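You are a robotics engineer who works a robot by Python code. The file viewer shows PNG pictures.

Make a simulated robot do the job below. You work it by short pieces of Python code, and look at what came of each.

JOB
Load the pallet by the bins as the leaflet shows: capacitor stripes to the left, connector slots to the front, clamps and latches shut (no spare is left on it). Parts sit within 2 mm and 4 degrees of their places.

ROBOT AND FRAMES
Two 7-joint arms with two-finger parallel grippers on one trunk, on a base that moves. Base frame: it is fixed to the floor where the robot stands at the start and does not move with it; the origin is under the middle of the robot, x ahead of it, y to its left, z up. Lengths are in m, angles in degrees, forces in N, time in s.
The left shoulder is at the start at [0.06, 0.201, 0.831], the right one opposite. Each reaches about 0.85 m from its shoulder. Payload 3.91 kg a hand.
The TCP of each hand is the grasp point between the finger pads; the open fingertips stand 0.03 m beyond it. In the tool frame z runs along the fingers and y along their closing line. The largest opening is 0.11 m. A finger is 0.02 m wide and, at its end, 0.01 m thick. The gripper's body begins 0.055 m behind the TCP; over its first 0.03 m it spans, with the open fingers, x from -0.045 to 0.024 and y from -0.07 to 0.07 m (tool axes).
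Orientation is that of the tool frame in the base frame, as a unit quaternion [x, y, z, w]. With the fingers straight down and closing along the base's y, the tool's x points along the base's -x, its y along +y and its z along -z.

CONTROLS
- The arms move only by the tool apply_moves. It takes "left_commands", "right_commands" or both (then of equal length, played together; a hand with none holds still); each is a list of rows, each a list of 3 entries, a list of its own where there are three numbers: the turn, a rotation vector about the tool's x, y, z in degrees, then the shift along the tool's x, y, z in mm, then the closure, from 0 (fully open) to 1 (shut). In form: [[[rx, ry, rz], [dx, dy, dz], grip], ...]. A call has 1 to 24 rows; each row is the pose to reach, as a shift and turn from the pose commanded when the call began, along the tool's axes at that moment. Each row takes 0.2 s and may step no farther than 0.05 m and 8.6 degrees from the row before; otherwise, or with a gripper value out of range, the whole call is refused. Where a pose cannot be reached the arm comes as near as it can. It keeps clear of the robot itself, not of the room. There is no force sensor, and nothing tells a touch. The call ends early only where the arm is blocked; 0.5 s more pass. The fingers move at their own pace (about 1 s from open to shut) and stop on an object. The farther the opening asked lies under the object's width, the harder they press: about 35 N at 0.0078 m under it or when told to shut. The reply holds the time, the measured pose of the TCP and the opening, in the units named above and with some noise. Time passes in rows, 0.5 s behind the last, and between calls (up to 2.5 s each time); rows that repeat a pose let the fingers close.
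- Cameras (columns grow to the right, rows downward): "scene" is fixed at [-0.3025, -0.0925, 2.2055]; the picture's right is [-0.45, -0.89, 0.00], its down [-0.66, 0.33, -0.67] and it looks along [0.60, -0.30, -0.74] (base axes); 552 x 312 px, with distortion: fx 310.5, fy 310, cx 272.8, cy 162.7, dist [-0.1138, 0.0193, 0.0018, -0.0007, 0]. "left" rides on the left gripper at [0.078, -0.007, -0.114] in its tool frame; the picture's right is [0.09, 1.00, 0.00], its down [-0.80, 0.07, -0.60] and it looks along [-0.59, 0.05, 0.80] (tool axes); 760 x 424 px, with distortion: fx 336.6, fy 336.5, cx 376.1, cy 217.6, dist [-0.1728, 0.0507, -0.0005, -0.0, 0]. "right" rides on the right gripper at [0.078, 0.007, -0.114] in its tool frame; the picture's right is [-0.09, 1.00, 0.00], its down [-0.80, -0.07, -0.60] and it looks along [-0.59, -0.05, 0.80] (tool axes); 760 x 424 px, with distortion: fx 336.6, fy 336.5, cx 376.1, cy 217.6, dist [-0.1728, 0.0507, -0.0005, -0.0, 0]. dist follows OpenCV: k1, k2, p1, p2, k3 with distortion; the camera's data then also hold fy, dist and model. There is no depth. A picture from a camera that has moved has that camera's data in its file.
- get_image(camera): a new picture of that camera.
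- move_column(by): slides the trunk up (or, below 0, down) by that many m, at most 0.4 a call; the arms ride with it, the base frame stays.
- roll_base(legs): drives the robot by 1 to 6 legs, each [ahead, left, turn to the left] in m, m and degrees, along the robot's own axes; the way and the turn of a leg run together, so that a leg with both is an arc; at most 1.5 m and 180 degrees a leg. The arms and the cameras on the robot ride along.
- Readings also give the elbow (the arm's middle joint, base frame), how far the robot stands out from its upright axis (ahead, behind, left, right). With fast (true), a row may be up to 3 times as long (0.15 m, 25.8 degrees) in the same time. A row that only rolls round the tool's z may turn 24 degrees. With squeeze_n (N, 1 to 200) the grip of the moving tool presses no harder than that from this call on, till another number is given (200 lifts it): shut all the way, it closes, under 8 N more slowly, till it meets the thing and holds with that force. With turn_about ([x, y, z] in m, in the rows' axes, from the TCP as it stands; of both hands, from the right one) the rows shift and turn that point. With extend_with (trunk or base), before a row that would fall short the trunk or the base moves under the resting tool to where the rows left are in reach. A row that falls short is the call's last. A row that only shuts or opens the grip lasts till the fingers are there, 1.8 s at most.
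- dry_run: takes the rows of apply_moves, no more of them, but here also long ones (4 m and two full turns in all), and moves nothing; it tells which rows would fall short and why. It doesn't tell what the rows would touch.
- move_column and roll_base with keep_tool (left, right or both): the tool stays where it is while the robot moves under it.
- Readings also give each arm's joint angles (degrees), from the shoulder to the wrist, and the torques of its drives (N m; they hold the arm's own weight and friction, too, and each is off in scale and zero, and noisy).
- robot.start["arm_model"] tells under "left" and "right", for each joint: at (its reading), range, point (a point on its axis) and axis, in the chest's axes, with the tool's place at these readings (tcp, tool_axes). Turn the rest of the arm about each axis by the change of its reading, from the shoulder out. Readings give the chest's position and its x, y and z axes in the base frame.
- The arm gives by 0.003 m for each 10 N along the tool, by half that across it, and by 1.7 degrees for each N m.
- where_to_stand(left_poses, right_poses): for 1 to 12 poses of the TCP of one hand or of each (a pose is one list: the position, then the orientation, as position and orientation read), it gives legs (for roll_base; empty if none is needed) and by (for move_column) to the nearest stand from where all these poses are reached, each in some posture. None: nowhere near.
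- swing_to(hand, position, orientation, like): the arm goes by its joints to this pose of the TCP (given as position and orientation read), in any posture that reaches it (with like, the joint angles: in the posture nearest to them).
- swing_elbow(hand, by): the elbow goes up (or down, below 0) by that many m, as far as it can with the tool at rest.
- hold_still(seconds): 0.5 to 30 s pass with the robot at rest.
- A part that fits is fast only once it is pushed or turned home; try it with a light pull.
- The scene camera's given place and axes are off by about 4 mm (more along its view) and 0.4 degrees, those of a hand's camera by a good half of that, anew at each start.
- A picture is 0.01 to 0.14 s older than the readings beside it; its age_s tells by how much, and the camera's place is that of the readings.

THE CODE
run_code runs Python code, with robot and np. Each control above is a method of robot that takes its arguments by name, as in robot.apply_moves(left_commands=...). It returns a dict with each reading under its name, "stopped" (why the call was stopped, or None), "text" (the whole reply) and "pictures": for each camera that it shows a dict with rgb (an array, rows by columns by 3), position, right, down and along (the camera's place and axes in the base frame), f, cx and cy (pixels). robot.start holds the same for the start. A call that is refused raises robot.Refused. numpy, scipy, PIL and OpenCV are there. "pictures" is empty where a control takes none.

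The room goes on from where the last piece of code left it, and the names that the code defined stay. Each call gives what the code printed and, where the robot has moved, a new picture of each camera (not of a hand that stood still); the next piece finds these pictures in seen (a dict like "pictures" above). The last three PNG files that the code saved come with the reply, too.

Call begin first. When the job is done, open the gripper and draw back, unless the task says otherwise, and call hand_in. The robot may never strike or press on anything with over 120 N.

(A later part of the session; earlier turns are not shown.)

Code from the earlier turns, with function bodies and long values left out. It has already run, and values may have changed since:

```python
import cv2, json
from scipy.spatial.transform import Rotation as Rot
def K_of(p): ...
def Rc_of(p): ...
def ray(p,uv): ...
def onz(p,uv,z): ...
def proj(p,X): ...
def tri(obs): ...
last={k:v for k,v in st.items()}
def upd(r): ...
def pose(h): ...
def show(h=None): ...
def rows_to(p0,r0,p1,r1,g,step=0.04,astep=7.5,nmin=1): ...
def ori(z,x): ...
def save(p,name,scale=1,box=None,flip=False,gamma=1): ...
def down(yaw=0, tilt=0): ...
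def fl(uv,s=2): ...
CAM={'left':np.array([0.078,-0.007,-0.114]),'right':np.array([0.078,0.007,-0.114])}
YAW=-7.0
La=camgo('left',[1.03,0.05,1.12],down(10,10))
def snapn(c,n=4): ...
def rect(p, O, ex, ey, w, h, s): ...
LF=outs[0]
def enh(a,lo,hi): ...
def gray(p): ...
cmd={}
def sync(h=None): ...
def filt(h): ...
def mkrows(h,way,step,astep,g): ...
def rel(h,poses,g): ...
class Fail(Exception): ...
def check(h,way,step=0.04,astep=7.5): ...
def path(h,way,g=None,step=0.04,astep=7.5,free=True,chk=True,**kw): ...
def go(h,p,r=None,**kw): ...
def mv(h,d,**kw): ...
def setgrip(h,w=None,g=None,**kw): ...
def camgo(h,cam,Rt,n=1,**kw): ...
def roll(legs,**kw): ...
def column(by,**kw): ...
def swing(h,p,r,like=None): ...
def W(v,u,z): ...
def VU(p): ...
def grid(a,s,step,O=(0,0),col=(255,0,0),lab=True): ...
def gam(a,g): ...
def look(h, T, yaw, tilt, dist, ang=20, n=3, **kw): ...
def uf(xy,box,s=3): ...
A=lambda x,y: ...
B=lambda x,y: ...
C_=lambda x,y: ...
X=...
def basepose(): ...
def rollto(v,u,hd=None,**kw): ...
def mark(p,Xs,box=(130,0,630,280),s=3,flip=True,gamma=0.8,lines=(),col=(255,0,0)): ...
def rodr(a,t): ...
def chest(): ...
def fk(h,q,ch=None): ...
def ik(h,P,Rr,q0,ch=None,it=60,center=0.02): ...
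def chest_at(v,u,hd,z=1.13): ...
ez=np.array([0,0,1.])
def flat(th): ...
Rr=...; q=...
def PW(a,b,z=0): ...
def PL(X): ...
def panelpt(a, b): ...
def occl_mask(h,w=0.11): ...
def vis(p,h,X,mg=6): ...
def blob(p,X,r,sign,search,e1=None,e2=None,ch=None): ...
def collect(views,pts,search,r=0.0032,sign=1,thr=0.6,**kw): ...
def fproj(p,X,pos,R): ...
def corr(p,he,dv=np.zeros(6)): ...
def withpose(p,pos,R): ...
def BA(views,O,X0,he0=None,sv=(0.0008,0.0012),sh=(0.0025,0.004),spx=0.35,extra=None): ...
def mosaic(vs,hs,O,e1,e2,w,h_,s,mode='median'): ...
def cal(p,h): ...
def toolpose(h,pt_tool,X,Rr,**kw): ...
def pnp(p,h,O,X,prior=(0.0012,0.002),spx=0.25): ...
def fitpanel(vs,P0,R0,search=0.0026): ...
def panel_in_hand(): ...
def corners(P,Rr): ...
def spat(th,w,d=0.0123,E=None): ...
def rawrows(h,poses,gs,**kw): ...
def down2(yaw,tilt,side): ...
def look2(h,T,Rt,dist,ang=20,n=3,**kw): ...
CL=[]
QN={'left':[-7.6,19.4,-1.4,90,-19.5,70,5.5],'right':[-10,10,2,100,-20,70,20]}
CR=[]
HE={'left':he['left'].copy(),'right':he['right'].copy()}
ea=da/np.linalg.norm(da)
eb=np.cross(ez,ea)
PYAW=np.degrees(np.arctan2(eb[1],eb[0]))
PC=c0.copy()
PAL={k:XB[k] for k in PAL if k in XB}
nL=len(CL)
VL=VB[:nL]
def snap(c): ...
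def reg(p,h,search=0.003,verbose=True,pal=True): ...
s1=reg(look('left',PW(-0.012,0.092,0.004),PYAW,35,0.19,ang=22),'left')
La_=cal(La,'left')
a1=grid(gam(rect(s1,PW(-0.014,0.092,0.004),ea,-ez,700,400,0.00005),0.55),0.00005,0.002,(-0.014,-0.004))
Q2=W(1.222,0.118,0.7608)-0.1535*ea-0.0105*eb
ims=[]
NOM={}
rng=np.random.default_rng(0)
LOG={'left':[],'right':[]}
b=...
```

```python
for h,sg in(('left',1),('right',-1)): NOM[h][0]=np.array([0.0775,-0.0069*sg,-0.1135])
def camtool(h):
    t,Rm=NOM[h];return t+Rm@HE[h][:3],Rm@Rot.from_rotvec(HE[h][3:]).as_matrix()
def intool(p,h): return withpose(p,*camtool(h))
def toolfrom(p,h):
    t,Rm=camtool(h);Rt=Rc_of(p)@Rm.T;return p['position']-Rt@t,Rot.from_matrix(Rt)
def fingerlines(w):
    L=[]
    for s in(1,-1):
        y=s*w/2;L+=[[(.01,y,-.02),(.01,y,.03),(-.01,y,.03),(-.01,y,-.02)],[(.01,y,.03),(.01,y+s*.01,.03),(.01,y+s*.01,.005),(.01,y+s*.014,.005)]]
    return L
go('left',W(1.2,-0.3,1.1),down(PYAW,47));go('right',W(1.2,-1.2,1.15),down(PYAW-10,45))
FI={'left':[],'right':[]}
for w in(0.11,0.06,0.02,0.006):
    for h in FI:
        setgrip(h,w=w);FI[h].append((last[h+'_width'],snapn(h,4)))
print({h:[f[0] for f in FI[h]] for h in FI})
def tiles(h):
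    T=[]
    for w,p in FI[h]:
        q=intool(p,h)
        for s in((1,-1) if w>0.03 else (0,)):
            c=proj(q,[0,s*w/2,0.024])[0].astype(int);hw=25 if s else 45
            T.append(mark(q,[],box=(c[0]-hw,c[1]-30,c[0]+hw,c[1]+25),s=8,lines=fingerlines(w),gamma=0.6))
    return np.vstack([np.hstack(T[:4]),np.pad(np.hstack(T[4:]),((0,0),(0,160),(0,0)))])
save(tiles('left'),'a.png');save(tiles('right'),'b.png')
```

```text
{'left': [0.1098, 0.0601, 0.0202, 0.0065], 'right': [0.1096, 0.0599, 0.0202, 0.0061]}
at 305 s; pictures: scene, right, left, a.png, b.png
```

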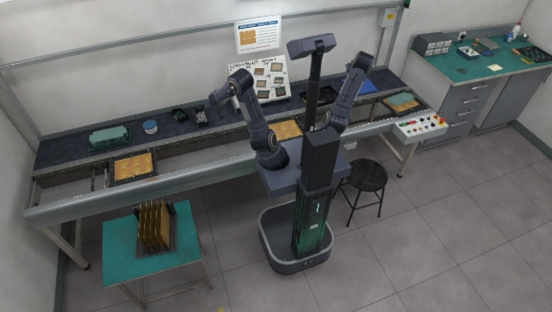

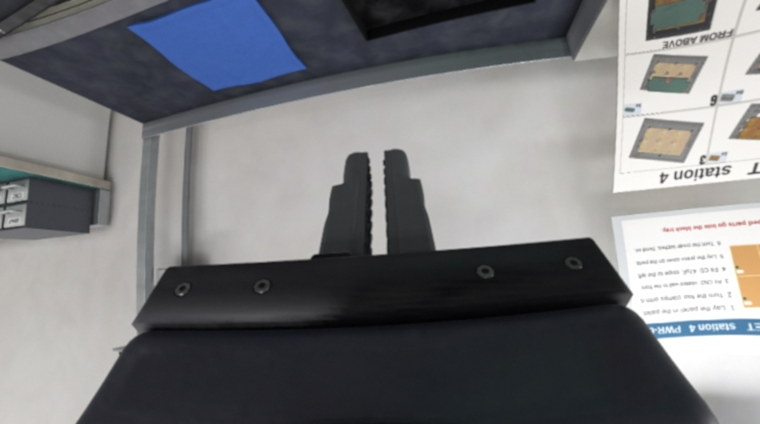

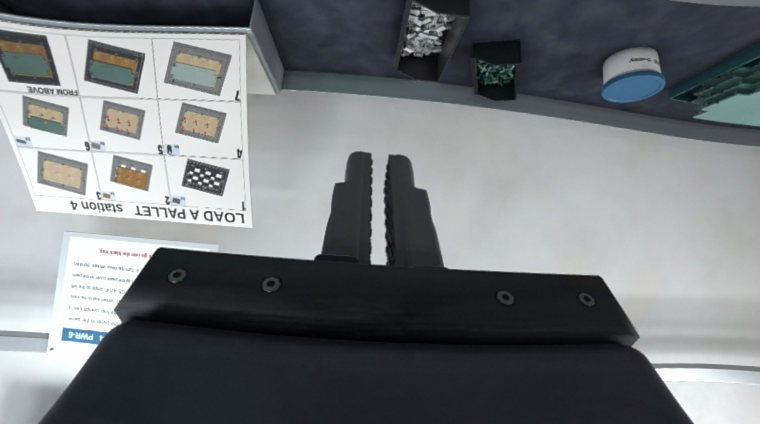

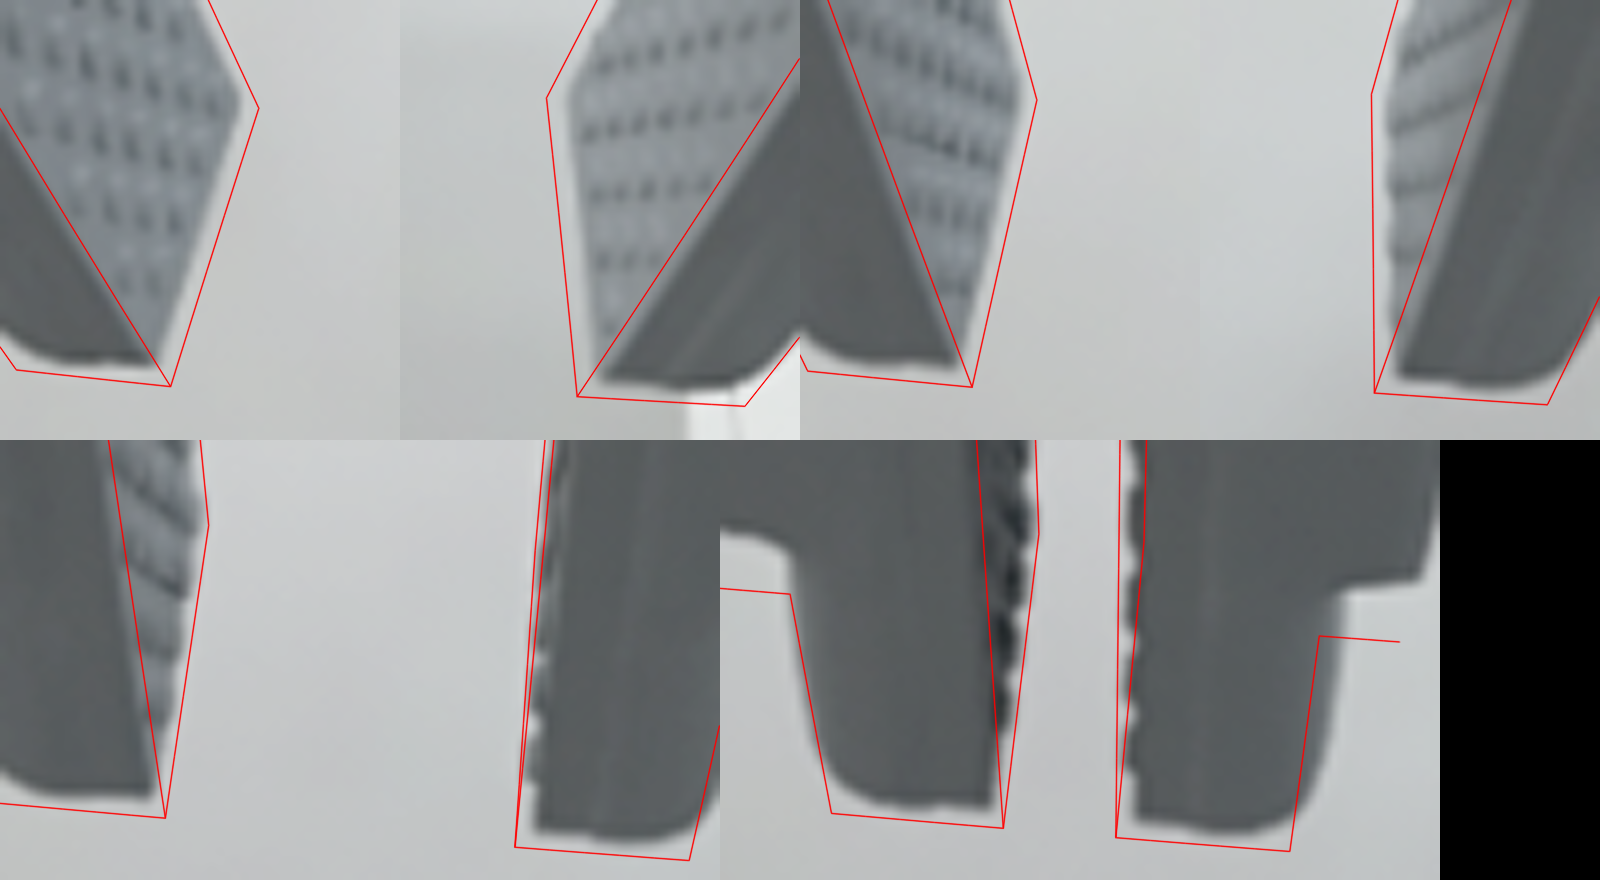

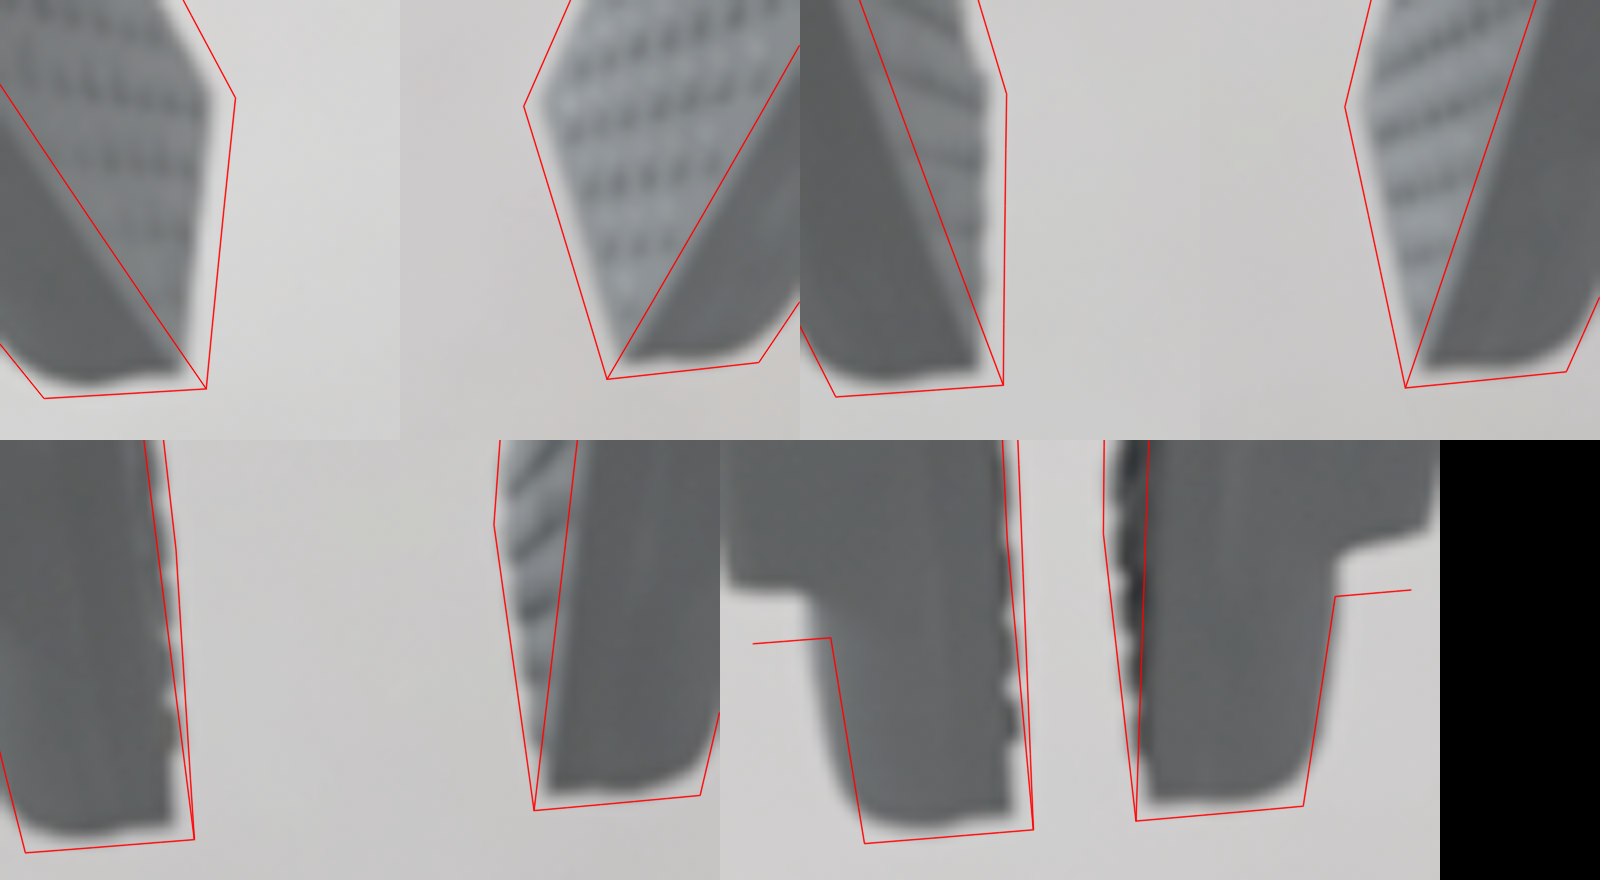

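```python
HE['left'][0]+=0.0002;HE['right'][0]-=0.00026
BODY={'left':[(30,424),(110,322),(112,308),(156,244),(400,260),(602,271),(645,340),(700,424)],'right':[(70,424),(125,322),(158,263),(400,246),(594,234),(636,295),(730,424)]}
def occl(h,w):
    m=np.zeros((424,760),np.uint8);cv2.fillPoly(m,[np.array(BODY[h],np.int32)],255);q=intool(FI[h][0][1],h)
    for s in(1,-1):
        for (z0,z1,t) in((0.0,0.031,0.0115),(-0.056,0.004,0.016)):
            P=np.array([(x,s*(w/2+y),z) for x in(-.011,.011) for y in(-0.0003,t) for z in(z0,z1)])
            cv2.fillConvexPoly(m,cv2.convexHull(proj(q,P).astype(np.int32)),255)
    return cv2.dilate(m,np.ones((3,3),np.uint8))>0
MS=0.00025;MW,MH=960,700
MOS=mosaic(VL,['left']*nL,PC,ea,-eb,MW,MH,MS,'median')
def prep(a): 
    g=a[...,0].astype(np.float32)*.6+a[...,1]*.4;return g/(cv2.GaussianBlur(g,(0,0),10)+1)
MG=prep(MOS)
mk=np.zeros((MH,MW),np.uint8);mk[36:-36,24:-24]=255
FP=cv2.goodFeaturesToTrack(cv2.GaussianBlur(MG,(0,0),1.5),260,0.002,26,mask=mk,blockSize=17)[:,0].round().astype(int)
FP=FP[(np.abs(FP[:,0]-479.5)*MS<0.1155)&(np.abs(FP[:,1]-349.5)*MS<0.0755)];print(len(FP))
def reg2(p,h,w=None,verbose=True,q=None,srch=14):
    w=p.get('w',last[h+'_width']) if w is None else w
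    q=cal(p,h) if q is None else q;ok=np.repeat((~occl(h,w))[...,None].astype(np.float32)*255,3,2);hp=16
    for it in range(2):
        S=srch if it==0 else 4;pad=S+hp
        G=prep(rect(q,PC,ea,-eb,MW+2*pad,MH+2*pad,MS));V=rect({**q,'rgbf':ok},PC,ea,-eb,MW+2*pad,MH+2*pad,MS)[...,0]>250
        Xs={};O=[]
        for k,(x,y) in enumerate(FP):
            if not V[y+S-2:y+S+2*hp+3,x+S-2:x+S+2*hp+3].all(): continue
            c=cv2.matchTemplate(G[y:y+2*pad+1,x:x+2*pad+1],MG[y-hp:y+hp+1,x-hp:x+hp+1],cv2.TM_CCOEFF_NORMED);iy,ix=np.unravel_index(c.argmax(),c.shape)
            if c.max()<0.8 or iy in(0,2*S) or ix in(0,2*S): continue
            fx=ix+.5*(c[iy,ix-1]-c[iy,ix+1])/(c[iy,ix-1]-2*c[iy,ix]+c[iy,ix+1])-S;fy=iy+.5*(c[iy-1,ix]-c[iy+1,ix])/(c[iy-1,ix]-2*c[iy,ix]+c[iy+1,ix])-S
            Xs[k]=PW((x-479.5)*MS,-(y-349.5)*MS);O.append((0,k,proj(q,Xs[k]+fx*MS*ea-fy*MS*eb)[0],c.max()))
        if len(O)<4: print('reg2: too few',len(O));q['nreg']=0;return q
        q,x,e=pnp(p,h,O,Xs,spx=0.12,prior=(0.002,0.003))
    if verbose: print('reg2',h,len(O),np.round(x,1),round(e,2))
    q['nreg']=len(O);return q
_snapn=snapn
def snapn(c,n=3):
    p=_snapn(c,n)
    if c!='scene': p['w']=last[c+'_width'];p['h']=c
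    return p
TIP=np.array([0,0,0.030])
def where(h,n=3,verbose=False):
    q=reg2(snapn(h,n),h,verbose=verbose);return (*toolfrom(q,h),q)
def servo(h,pt,X,Rr,tol=0.0004,it=4,rot=True):
    # bring the tool point pt to X by the camera
    for i in range(it):
        P,Rm,q=where(h);e=X-(P+Rm.apply(pt));er=Rr*Rm.inv()
        print('  servo',np.round([e@ea*1e3,e@eb*1e3,e[2]*1e3],2),np.round(er.as_rotvec(degrees=True),2),q['nreg'])
        if np.abs(e).max()<tol or i==it-1 or q['nreg']==0: return q
        p0,r0=cmd[h];r1=er*r0 if (rot and er.magnitude()>0.004) else r0
        go(h,p0+r0.apply(pt)+e-r1.apply(pt),r1,free=False,chk=False)
def lever(k,phi,z,side=0,r=0.017):
    c=PL(PAL[k]);d=np.cos(np.radians(phi))*ea+np.sin(np.radians(phi))*eb
    return PW(c[0],c[1],z)+r*d,down(PYAW-90+phi+side,0)
go('right',W(1.08,-1.12,1.1),down(PYAW+10,0),g=0)
go('left',PW(-0.08,-0.06,0.2),down(PYAW-40,0))
setgrip('left',w=0.008)
X,Rr=lever('cFM',0,0.016);toolpose('left',TIP,X+0.03*ez,Rr);toolpose('left',TIP,X,Rr,step=0.015)
q=servo('left',TIP,X,Rr);show('left')
save(mark(q,[X-0.008*ez],box=(280,70,480,200),s=6,gamma=0.6),'a.png')
```

```text
Traceback (most recent call last):
  File "code52", line 17, in <module>
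    FP=cv2.goodFeaturesToTrack(cv2.GaussianBlur(MG,(0,0),1.5),260,0.002,26,mask=mk,blockSize=17)[:,0].round().astype(int)
       ~~~~~~~~~~~~~~~~~~~~~~~^^^^^^^^^^^^^^^^^^^^^^^^^^^^^^^^^^^^^^^^^^^^^^^^^^^^^^^^^^^^^^^^^^
cv2.error: OpenCV(4.12.0) /io/opencv/modules/imgproc/src/corner.cpp:254: error: (-215:Assertion failed) src.type() == CV_8UC1 || src.type() == CV_32FC1 in function 'cornerEigenValsVecs'
at 305 s; pictures: none, as the robot has not moved
```

```python
def prep(a): 
    a=a.astype(np.float32);g=a[...,0]*.6+a[...,1]*.4;return (g/(cv2.GaussianBlur(g,(0,0),10)+1)).astype(np.float32)
MG=prep(MOS)
FP=cv2.goodFeaturesToTrack(cv2.GaussianBlur(MG,(0,0),1.5),300,0.0005,24,mask=mk,blockSize=17)[:,0].round().astype(int)
FP=FP[(np.abs(FP[:,0]-479.5)*MS<0.1155)&(np.abs(FP[:,1]-349.5)*MS<0.0755)];print(len(FP))
def reg2(p,h,w=None,verbose=True,q=None,srch=14):
    w=p.get('w',last[h+'_width']) if w is None else w
    q=cal(p,h) if q is None else q;ok=np.repeat((~occl(h,w))[...,None].astype(np.float32)*255,3,2);hp=16
    for it in range(2):
        S=srch if it==0 else 4;pad=S+hp
        G=prep(rect(q,PC,ea,-eb,MW+2*pad,MH+2*pad,MS));V=rect({**q,'rgbf':ok},PC,ea,-eb,MW+2*pad,MH+2*pad,MS)[...,0]>250
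        Xs={};O=[]
        for k,(x,y) in enumerate(FP):
            if not V[y+S-2:y+S+2*hp+3,x+S-2:x+S+2*hp+3].all(): continue
            c=cv2.matchTemplate(G[y:y+2*pad+1,x:x+2*pad+1],MG[y-hp:y+hp+1,x-hp:x+hp+1],cv2.TM_CCOEFF_NORMED);iy,ix=np.unravel_index(c.argmax(),c.shape)
            if c.max()<0.8 or iy in(0,2*S) or ix in(0,2*S): continue
            fx=ix+.5*(c[iy,ix-1]-c[iy,ix+1])/(c[iy,ix-1]-2*c[iy,ix]+c[iy,ix+1])-S;fy=iy+.5*(c[iy-1,ix]-c[iy+1,ix])/(c[iy-1,ix]-2*c[iy,ix]+c[iy+1,ix])-S
            Xs[k]=PW((x-479.5)*MS,-(y-349.5)*MS);O.append((0,k,proj(q,Xs[k]+fx*MS*ea-fy*MS*eb)[0],c.max()))
        if len(O)<4: print('reg2: too few',len(O));q['nreg']=0;return q
        q,x,e=pnp(p,h,O,Xs,spx=0.12,prior=(0.002,0.003))
    if verbose: print('reg2',h,len(O),np.round(x,1),round(e,2))
    q['nreg']=len(O);return q
_snapn=snapn
def snapn(c,n=3):
    p=_snapn(c,n)
    if c!='scene': p['w']=last[c+'_width'];p['h']=c
    return p
TIP=np.array([0,0,0.030])
def where(h,n=3,verbose=False):
    q=reg2(snapn(h,n),h,verbose=verbose);return (*toolfrom(q,h),q)
def servo(h,pt,X,Rr,tol=0.0004,it=4,rot=True):
    for i in range(it):
        P,Rm,q=where(h);e=X-(P+Rm.apply(pt));er=Rr*Rm.inv()
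        print('  servo',np.round([e@ea*1e3,e@eb*1e3,e[2]*1e3],2),np.round(er.as_rotvec(degrees=True),2),q['nreg'])
        if np.abs(e).max()<tol or i==it-1 or q['nreg']==0: return q
        p0,r0=cmd[h];r1=er*r0 if (rot and er.magnitude()>0.004) else r0
        go(h,p0+r0.apply(pt)+e-r1.apply(pt),r1,free=False,chk=False)
def lever(k,phi,z,side=0,r=0.017):
    c=PL(PAL[k]);d=np.cos(np.radians(phi))*ea+np.sin(np.radians(phi))*eb
    return PW(c[0],c[1],z)+r*d,down(PYAW-90+phi+side,0)
for p in CL[:3]: reg2(p,'left',w=0.11)
for p in CR[:3]: reg2(p,'right',w=0.11)
go('right',W(1.08,-1.12,1.1),down(PYAW+10,0),g=0)
go('left',PW(-0.08,-0.06,0.2),down(PYAW-40,0))
setgrip('left',w=0.008)
X,Rr=lever('cFM',0,0.016);toolpose('left',TIP,X+0.03*ez,Rr);toolpose('left',TIP,X,Rr,step=0.015)
q=servo('left',TIP,X,Rr);show('left')
save(mark(q,[X-0.008*ez],box=(280,70,480,200),s=6,gamma=0.6),'a.png')
```

```text
195
reg2 left 170 [ 0.9 -0.5  0.   1.2  1.6  1.9] 0.1
reg2 left 167 [-0.6  0.2  0.6  0.7  0.5 -1.2] 0.12
reg2 left 172 [ 0.2 -0.2  0.5  1.  -0.2  0.2] 0.08
reg2 right 167 [ 0.1  1.4 -0.1 -1.  -1.9 -0.1] 0.13
reg2 right 171 [ 0.9 -0.2  0.3  0.7  0.8 -1.6] 0.13
reg2 right 162 [-0.3  0.8 -0.7 -0.2  2.4  0. ] 0.13
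  servo [ 0.07 -1.9  -0.31] [-0.28 -0.25 -0.22] 110
  servo [ 0.09  0.26 -0.1 ] [ 0.45  0.17 -0.05] 110
left [1.0113, -0.8805, 0.8064] [0.752, 0.659, -0.001, 0.005] w 0.0085 q [-62.2, 82.4, -35.5, 93.0, -133.6, -32.4, 95.8] elb [0.8473, -0.8337, 1.2743]
t 314.6 base [0.6348, -0.7492, -6.7] trunk [-0.575, 0.015] out [0.443, 0.287, 0.294, 0.528]
at 315 s; pictures: scene, right, left, a.png
```

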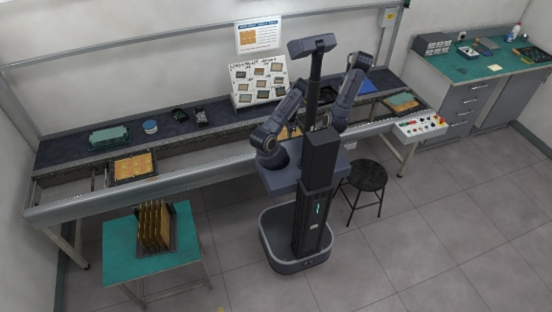

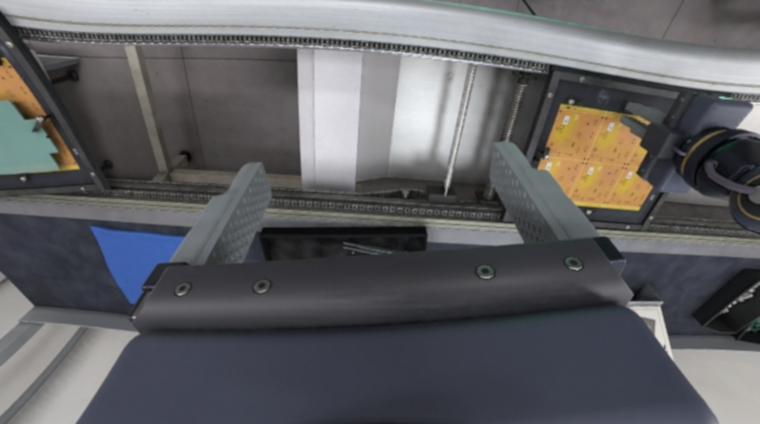

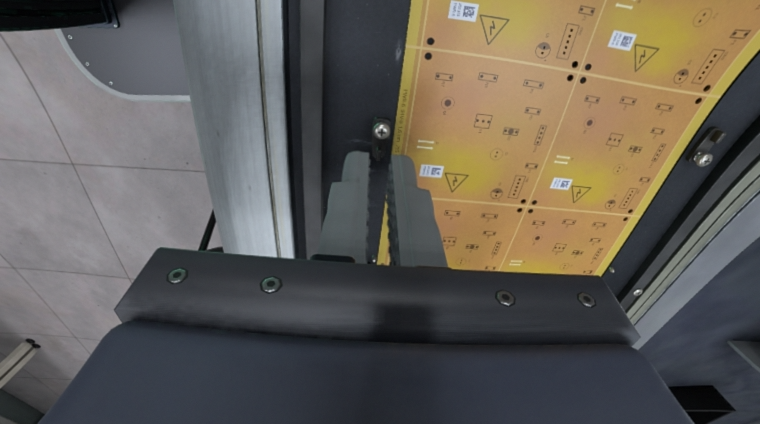

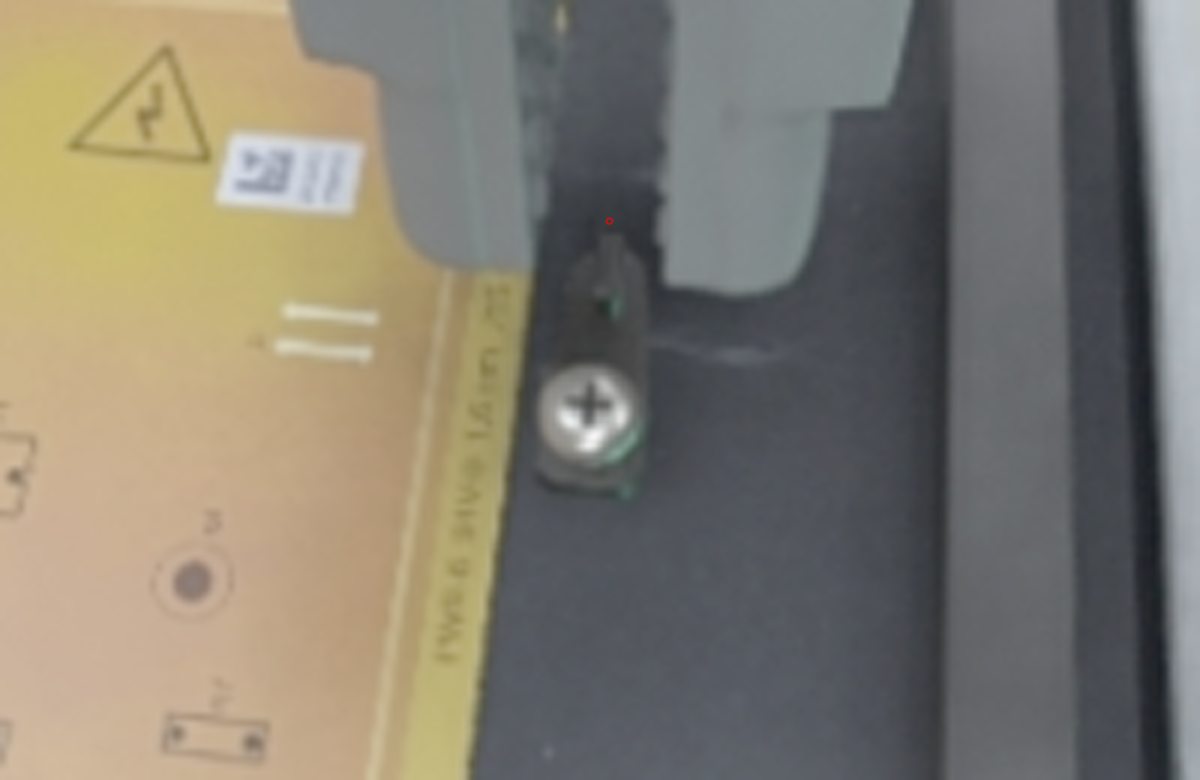

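```python
def tooldelta(h,pt,Xa,Ra,Xb,Rb,base=None):
    # the commanded pose that moves the true pose (Xa,Ra) of tool point pt to (Xb,Rb)
    p0,r0=cmd[h] if base is None else base;r1=Rb*Ra.inv()*r0
    return p0+r0.apply(pt)+(Xb-Xa)-r1.apply(pt),r1
def arc(h,k,ph0,ph1,z,side=0,r=0.017,dphi=4):
    Xa,Ra=lever(k,ph0,z,side,r);n=int(np.ceil(abs(ph1-ph0)/dphi))
    way=[tooldelta(h,TIP,Xa,Ra,*lever(k,ph,z,side,r)) for ph in np.linspace(ph0,ph1,n+1)[1:]]
    path(h,way,free=False)
def leverview(q,k,z=0.0078,phi=None,L=0.0165,s=0.0001):
    c=PL(PAL[k]);a=gam(rect(q,PW(c[0],c[1],z),ea,-eb,500,500,s),0.55)
    for ph in range(0,360,15):
        d=np.array([np.cos(np.radians(ph)),-np.sin(np.radians(ph))]);cv2.line(a,tuple((249.5+d*(L+.002)/s).astype(int)),tuple((249.5+d*(L+.004)/s).astype(int)),(255,0,0),1,cv2.LINE_AA)
        if ph%30==0: cv2.putText(a,str(ph),tuple((249.5+d*(L+.006)/s+[-10,4]).astype(int)),0,0.4,(0,255,255),1)
    cv2.circle(a,(250,250),2,(255,0,0),1);return a
mv('left',-0.0105*ez,step=0.004,free=False)
X,Rr=lever('cFM',0,0.0055);q=servo('left',TIP,X,Rr,it=2,rot=False)
arc('left','cFM',0,64,0.0055)
P,Rm,q=where('left',verbose=True);print(PL(P+Rm.apply(TIP)),PL(lever('cFM',64,0.0055)[0]));show('left')
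save(np.hstack([mark(q,[],box=(300,85,460,185),s=5,gamma=0.6),leverview(q,'cFM')]),'a.png')
```

```text
servo [-0.04 -0.09 -0.82] [0.42 0.18 0.03] 105
  servo [-0.23  0.8  -0.06] [0.45 0.17 0.  ] 102
reg2 left 64 [-0.3  0.2 -0.3 -0.4  0.3 -0.8] 0.09
[ 0.0061 -0.0769  0.006 ] [ 0.006  -0.0755  0.0055]
left [1.0281, -0.872, 0.7967] [0.288, 0.957, 0.003, 0.005] w 0.0085 q [-67.0, 90.2, -46.3, 91.0, -117.2, -40.6, 149.2] elb [0.8183, -0.863, 1.2386]
t 319.5 base [0.6348, -0.7492, -6.7] trunk [-0.575, 0.015] out [0.448, 0.287, 0.291, 0.528]
at 319 s; pictures: scene, left, a.png
```

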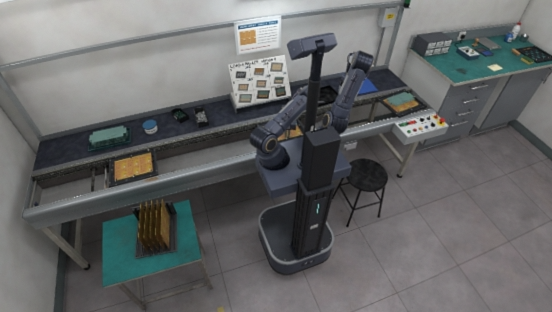

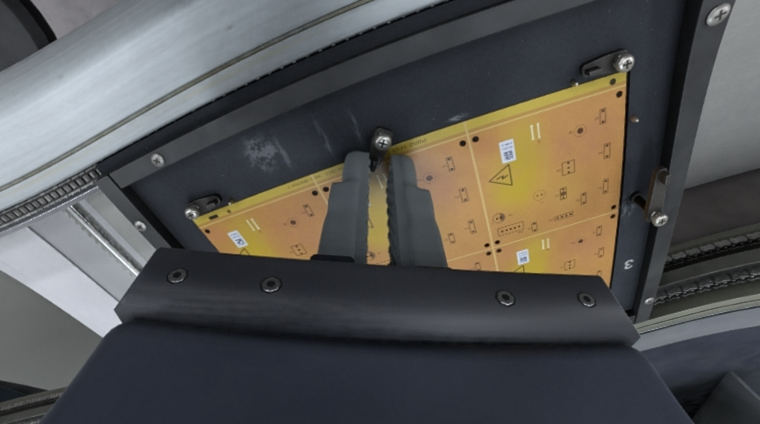

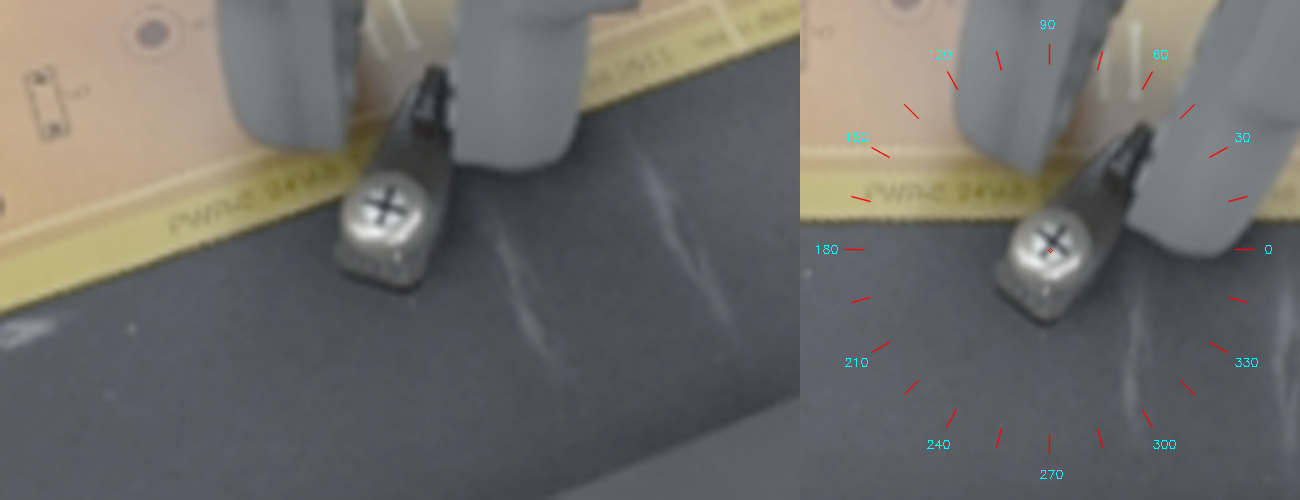

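```python
T=[]
for a0,a1 in((64,71),(71,78)):
    arc('left','cFM',a0,a1,0.0055)
    P,Rm,q=where('left',verbose=True);print(PL(P+Rm.apply(TIP))*1e3,PL(lever('cFM',a1,0.0055)[0])*1e3,last['left_joint torques']);T.append(leverview(q,'cFM'))
save(np.hstack(T),'a.png')
```

```text
reg2 left 58 [-0.5  0.5 -1.4 -1.3  1.4  0.3] 0.11
[  4.4654 -75.8908   5.6144] [  4.0807 -74.7155   5.5   ] [-3.31, -11.56, -6.41, -2.36, -0.07, 0.01, -0.06]
reg2 left 48 [ 0.3 -0.1  0.3 -1.   0.4  0.6] 0.09
[  2.493  -74.985    6.3681] [  2.0805 -74.1609   5.5   ] [-3.34, -11.4, -6.24, -2.49, -0.07, -0.14, 0.02]
at 321 s; pictures: scene, left, a.png
```

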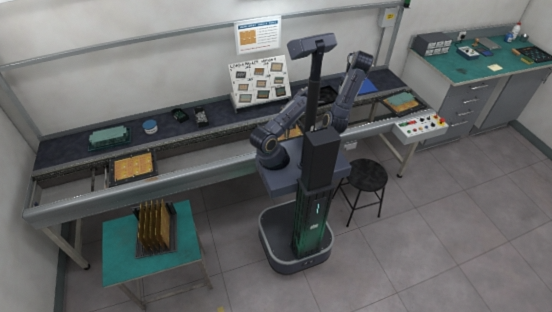

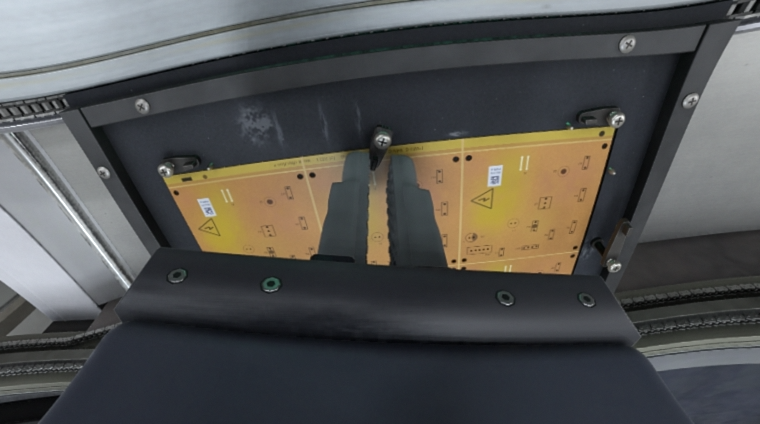

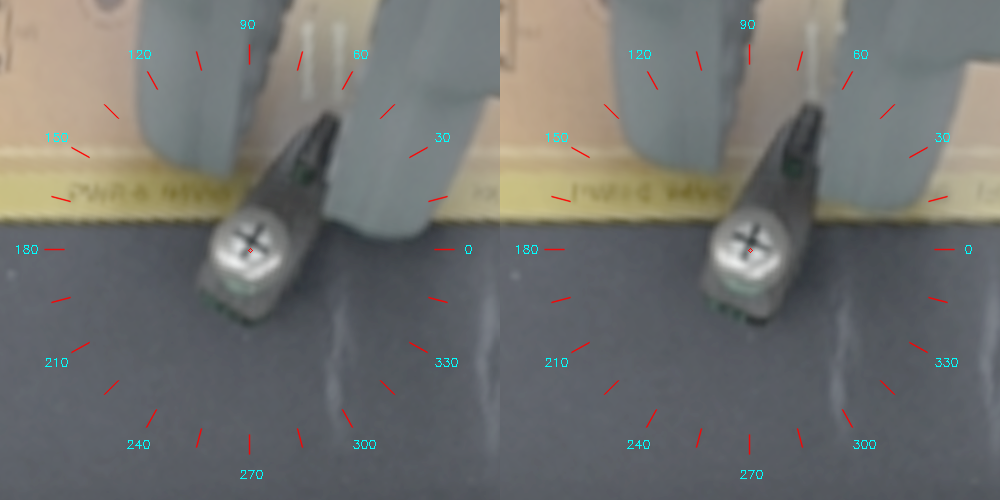

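```python
T=[]
for i in range(2):
    mv('left',-0.0015*ea+0.0003*eb,free=False)
    P,Rm,q=where('left',verbose=True);print(PL(P+Rm.apply(TIP))*1e3,last['left_joint torques']);T.append(leverview(q,'cFM'))
save(np.hstack(T),'a.png')
```

```text
reg2 left 49 [ 0.5 -0.2 -1.   0.1  0.5 -0.7] 0.09
[  1.3991 -74.4213   5.8715] [-2.81, -11.16, -6.02, -2.07, -0.02, 0.04, -0.1]
reg2 left 49 [ 0.5  0.8 -0.8  0.7  0.6 -0.6] 0.11
[  0.2317 -74.9235   6.2682] [-2.3, -11.02, -6.41, -1.29, -0.17, 0.12, -0.03]
at 322 s; pictures: scene, a.png
```

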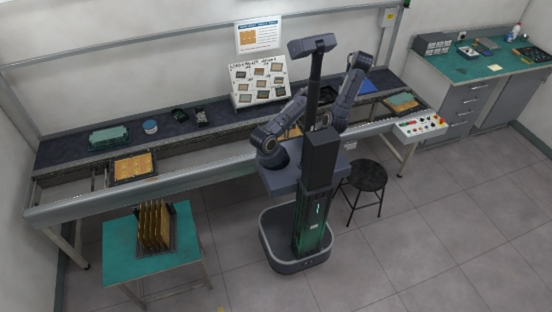

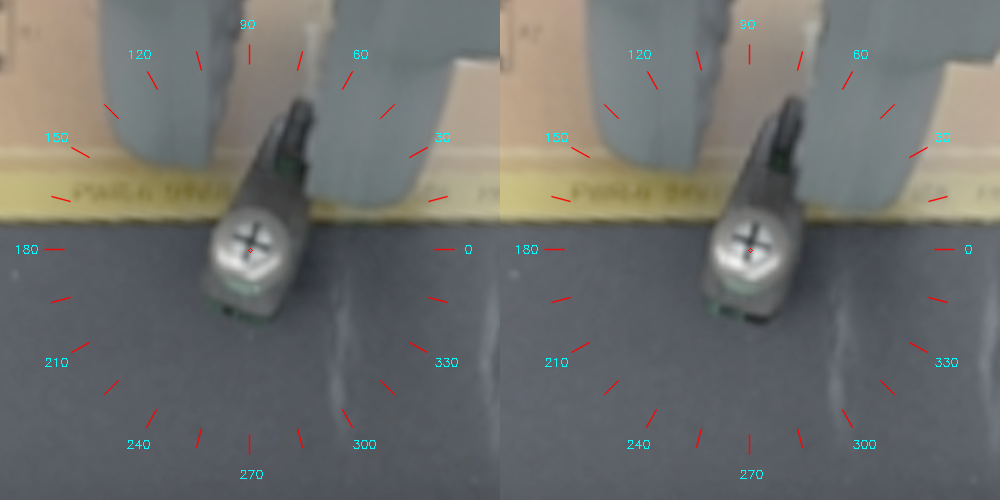

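```python
mv('left',0.0045*ea-0.0009*eb,free=False)
P,Rm,q=where('left',verbose=True);print(PL(P+Rm.apply(TIP))*1e3,last['left_joint torques'])
save(leverview(q,'cFM'),'a.png')
```

```text
reg2 left 49 [ 0.8 -0.2 -0.2 -2.   0.1  0.7] 0.09
[  3.1534 -75.2725   5.6316] [-3.25, -11.3, -5.67, -2.24, 0.07, 0.01, 0.03]
at 323 s; pictures: scene, a.png
```

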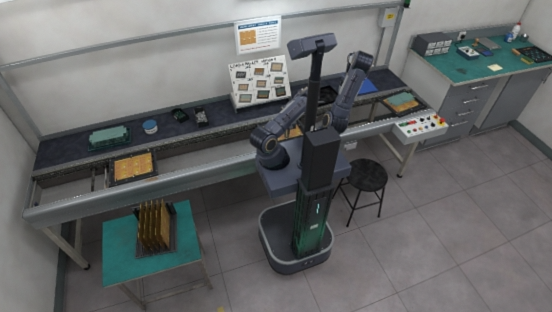

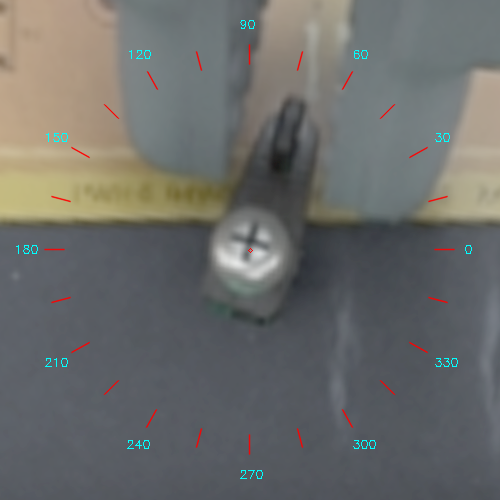

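```python
def arc2(h,k,ph0,ph1,z,side=0,r=0.017,dphi=4):
    P,Rm,q=where(h);Xa=P+Rm.apply(TIP);n=int(np.ceil(abs(ph1-ph0)/dphi))
    way=[tooldelta(h,TIP,Xa,Rm,*lever(k,ph,z,side,r)) for ph in np.linspace(ph0,ph1,n+1)]
    path(h,way,free=False)
arc2('left','cFM',74,53,0.0055)
mv('left',0.02*ez,step=0.007,free=False)
P,Rm,q=where('left',verbose=True);save(leverview(q,'cFM'),'a.png')
go('left',PW(-0.05,-0.05,0.15));go('left',W(1.15,-0.55,1.08),down(YAW-20,0))
swing('left',W(1.15,-0.5,1.08),down(PYAW-20,0),like=QN['left'])
go('right',W(1.02,-1.02,1.1),down(PYAW+10,0))
rollto(0.66,-0.72);column(-0.12);show()
```

```text
reg2 left 88 [ 0.3  1.1 -0.6 -1.2  0.2  1. ] 0.11
left [1.0149, -0.6846, 0.9609] [0.238, 0.971, 0.001, 0.001] w 0.0085 q [-21.4, 21.5, -9.7, 104.4, -18.6, 60.0, 1.5] elb [0.7756, -0.5496, 1.3202]
right [0.8219, -1.184, 0.9797] [-0.02, 1.0, 0.0, 0.0] w 0.1097 q [2.5, -7.1, -16.0, 119.3, -23.6, 62.9, -17.5] elb [0.5506, -1.1107, 1.3263]
t 337.9 base [0.572, -0.7958, -6.6] trunk [-0.455, 0.135] out [0.478, 0.287, 0.331, 0.427]
at 338 s; pictures: scene, right, left, a.png
```

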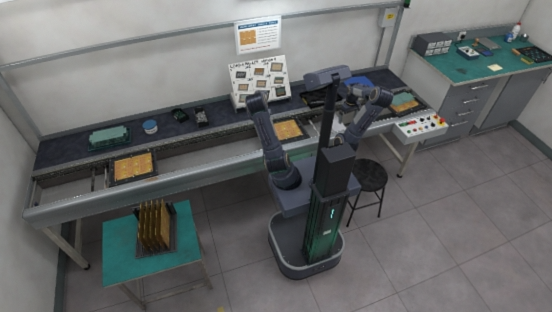

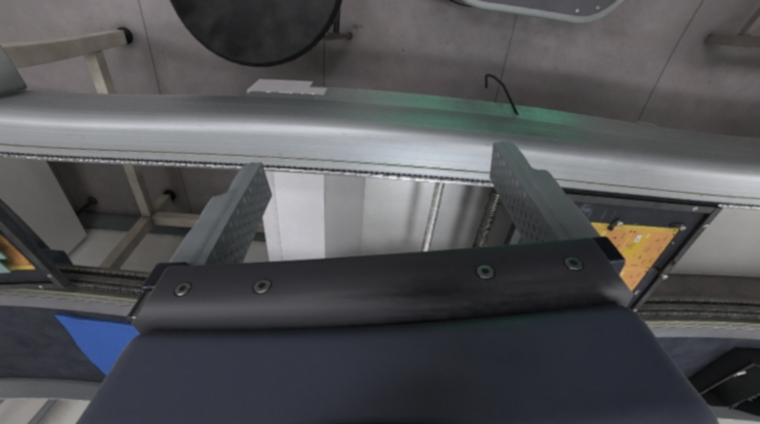

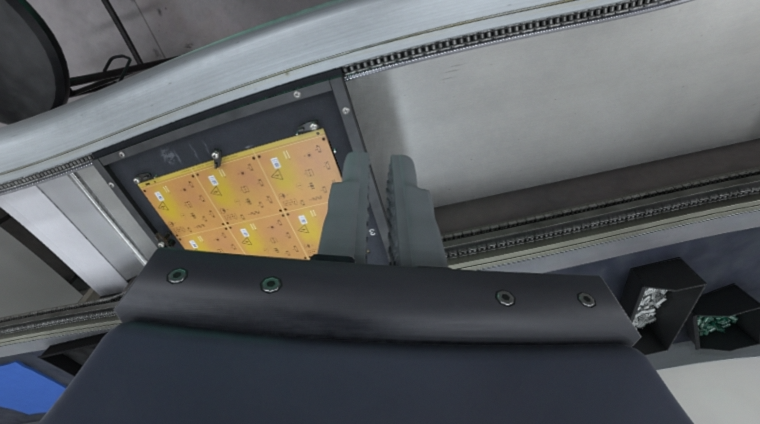

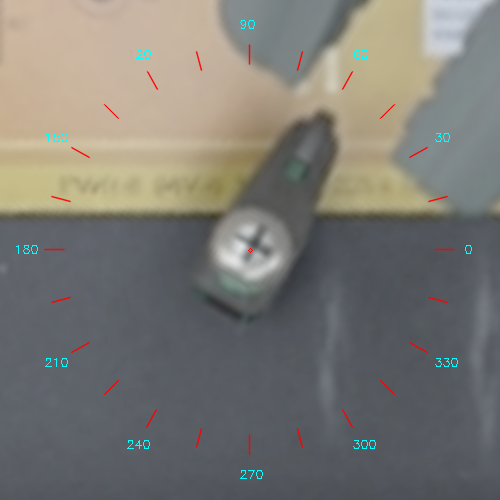

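```python
def turnlever(h,k,ph0,ph1,z=0.0055,side=0,r=0.017,lag=11):
    X,Rr=lever(k,ph0,z+0.0105,side,r)
    toolpose(h,TIP,X+0.05*ez,Rr);toolpose(h,TIP,X,Rr,step=0.015)
    q=servo(h,TIP,X,Rr,tol=0.0007,it=3);v0=leverview(q,k,z=z+0.0023,L=r-0.0005)
    mv(h,-0.0105*ez,step=0.004,free=False)
    arc2(h,k,ph0,ph1+lag*np.sign(ph1-ph0),z,side,r)
    P,Rm,q=where(h);print(k,PL(P+Rm.apply(TIP))*1e3,last[h+'_joint angles'])
    mv(h,0.02*ez,step=0.007,free=False)
    P,Rm,q=where(h);v1=leverview(q,k,z=z+0.0023,L=r-0.0005);mv(h,0.04*ez)
    return np.hstack([v0,v1])
a=turnlever('left','cFL',0,74);save(a,'a.png')
b=turnlever('left','cB',180,256,side=-180);save(np.vstack([a,b]),'a.png')
```

```text
servo [1.17 1.25 0.65] [ 0.05 -0.09  0.06] 64
  servo [ 0.44 -0.33 -0.01] [ 0.09 -0.06  0.08] 69
cFL [-110.1454  -74.3001    5.1289] [-26.2, 50.8, -17.3, 99.3, -10.1, 37.1, 16.8]
  servo [ 0.6  -0.09  0.46] [-0.03  0.06 -0.05] 100
cB [-6.634  74.9701  5.5169] [-24.2, 74.9, -11.0, 48.9, -9.4, 63.7, 21.5]
at 363 s; pictures: scene, left, a.png
```

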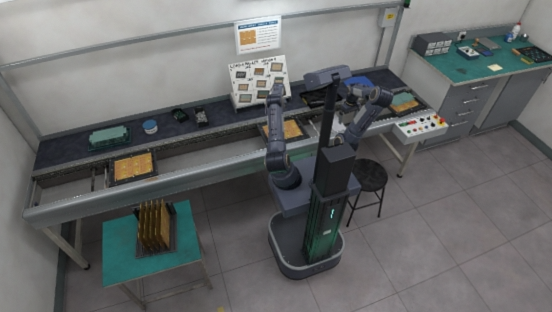

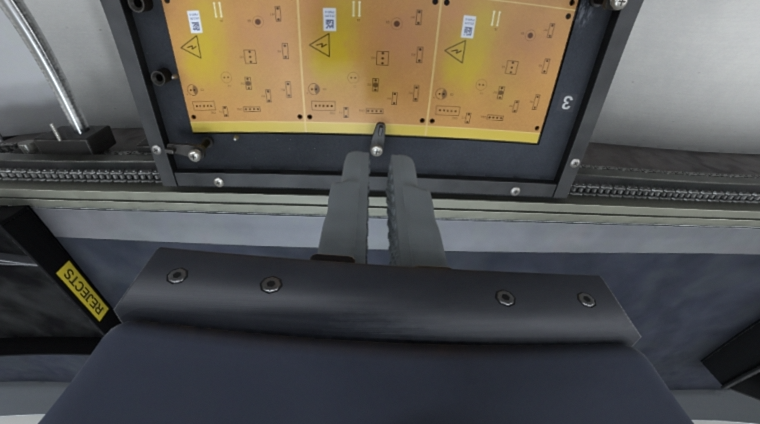

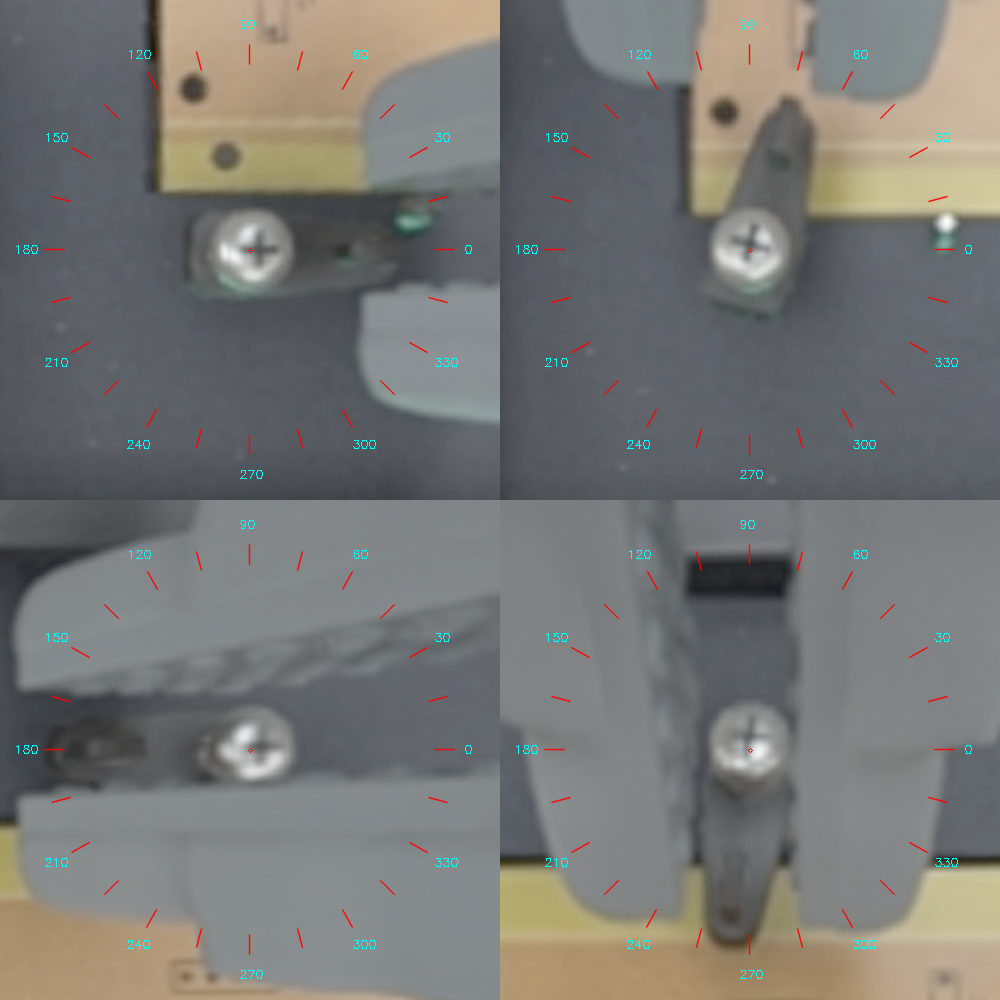

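```python
go('left',PW(-0.1,0.0,0.18));go('left',W(1.1,-0.35,1.0),down(PYAW-10,0))
go('right',PW(0.16,-0.09,0.15),down(PYAW+60,0));setgrip('right',w=0.008)
a=turnlever('right','cFR',180,79);save(a,'a.png')
go('right',PW(0.1,-0.05,0.18),down(PYAW,0),g=0)
q=reg2(look('right',PW(0,0,0),PYAW,-15,0.32),'right')
save(gam(rect(q,PC+0.004*ez,ea,-eb,1400,1100,0.00022),0.7),'b.png')
```

```text
servo [-0.33 -0.25 -0.27] [ 0.32 -0.13  0.17] 60
cFR [114.6085 -74.9689   5.0031] [-26.9, 48.9, -24.3, 103.0, -3.3, 34.0, 35.3]
reg2 right 167 [-0.9  0.7  1.  -0.3 -0.2 -0.5] 0.14
at 385 s; pictures: scene, right, left, a.png, b.png
```

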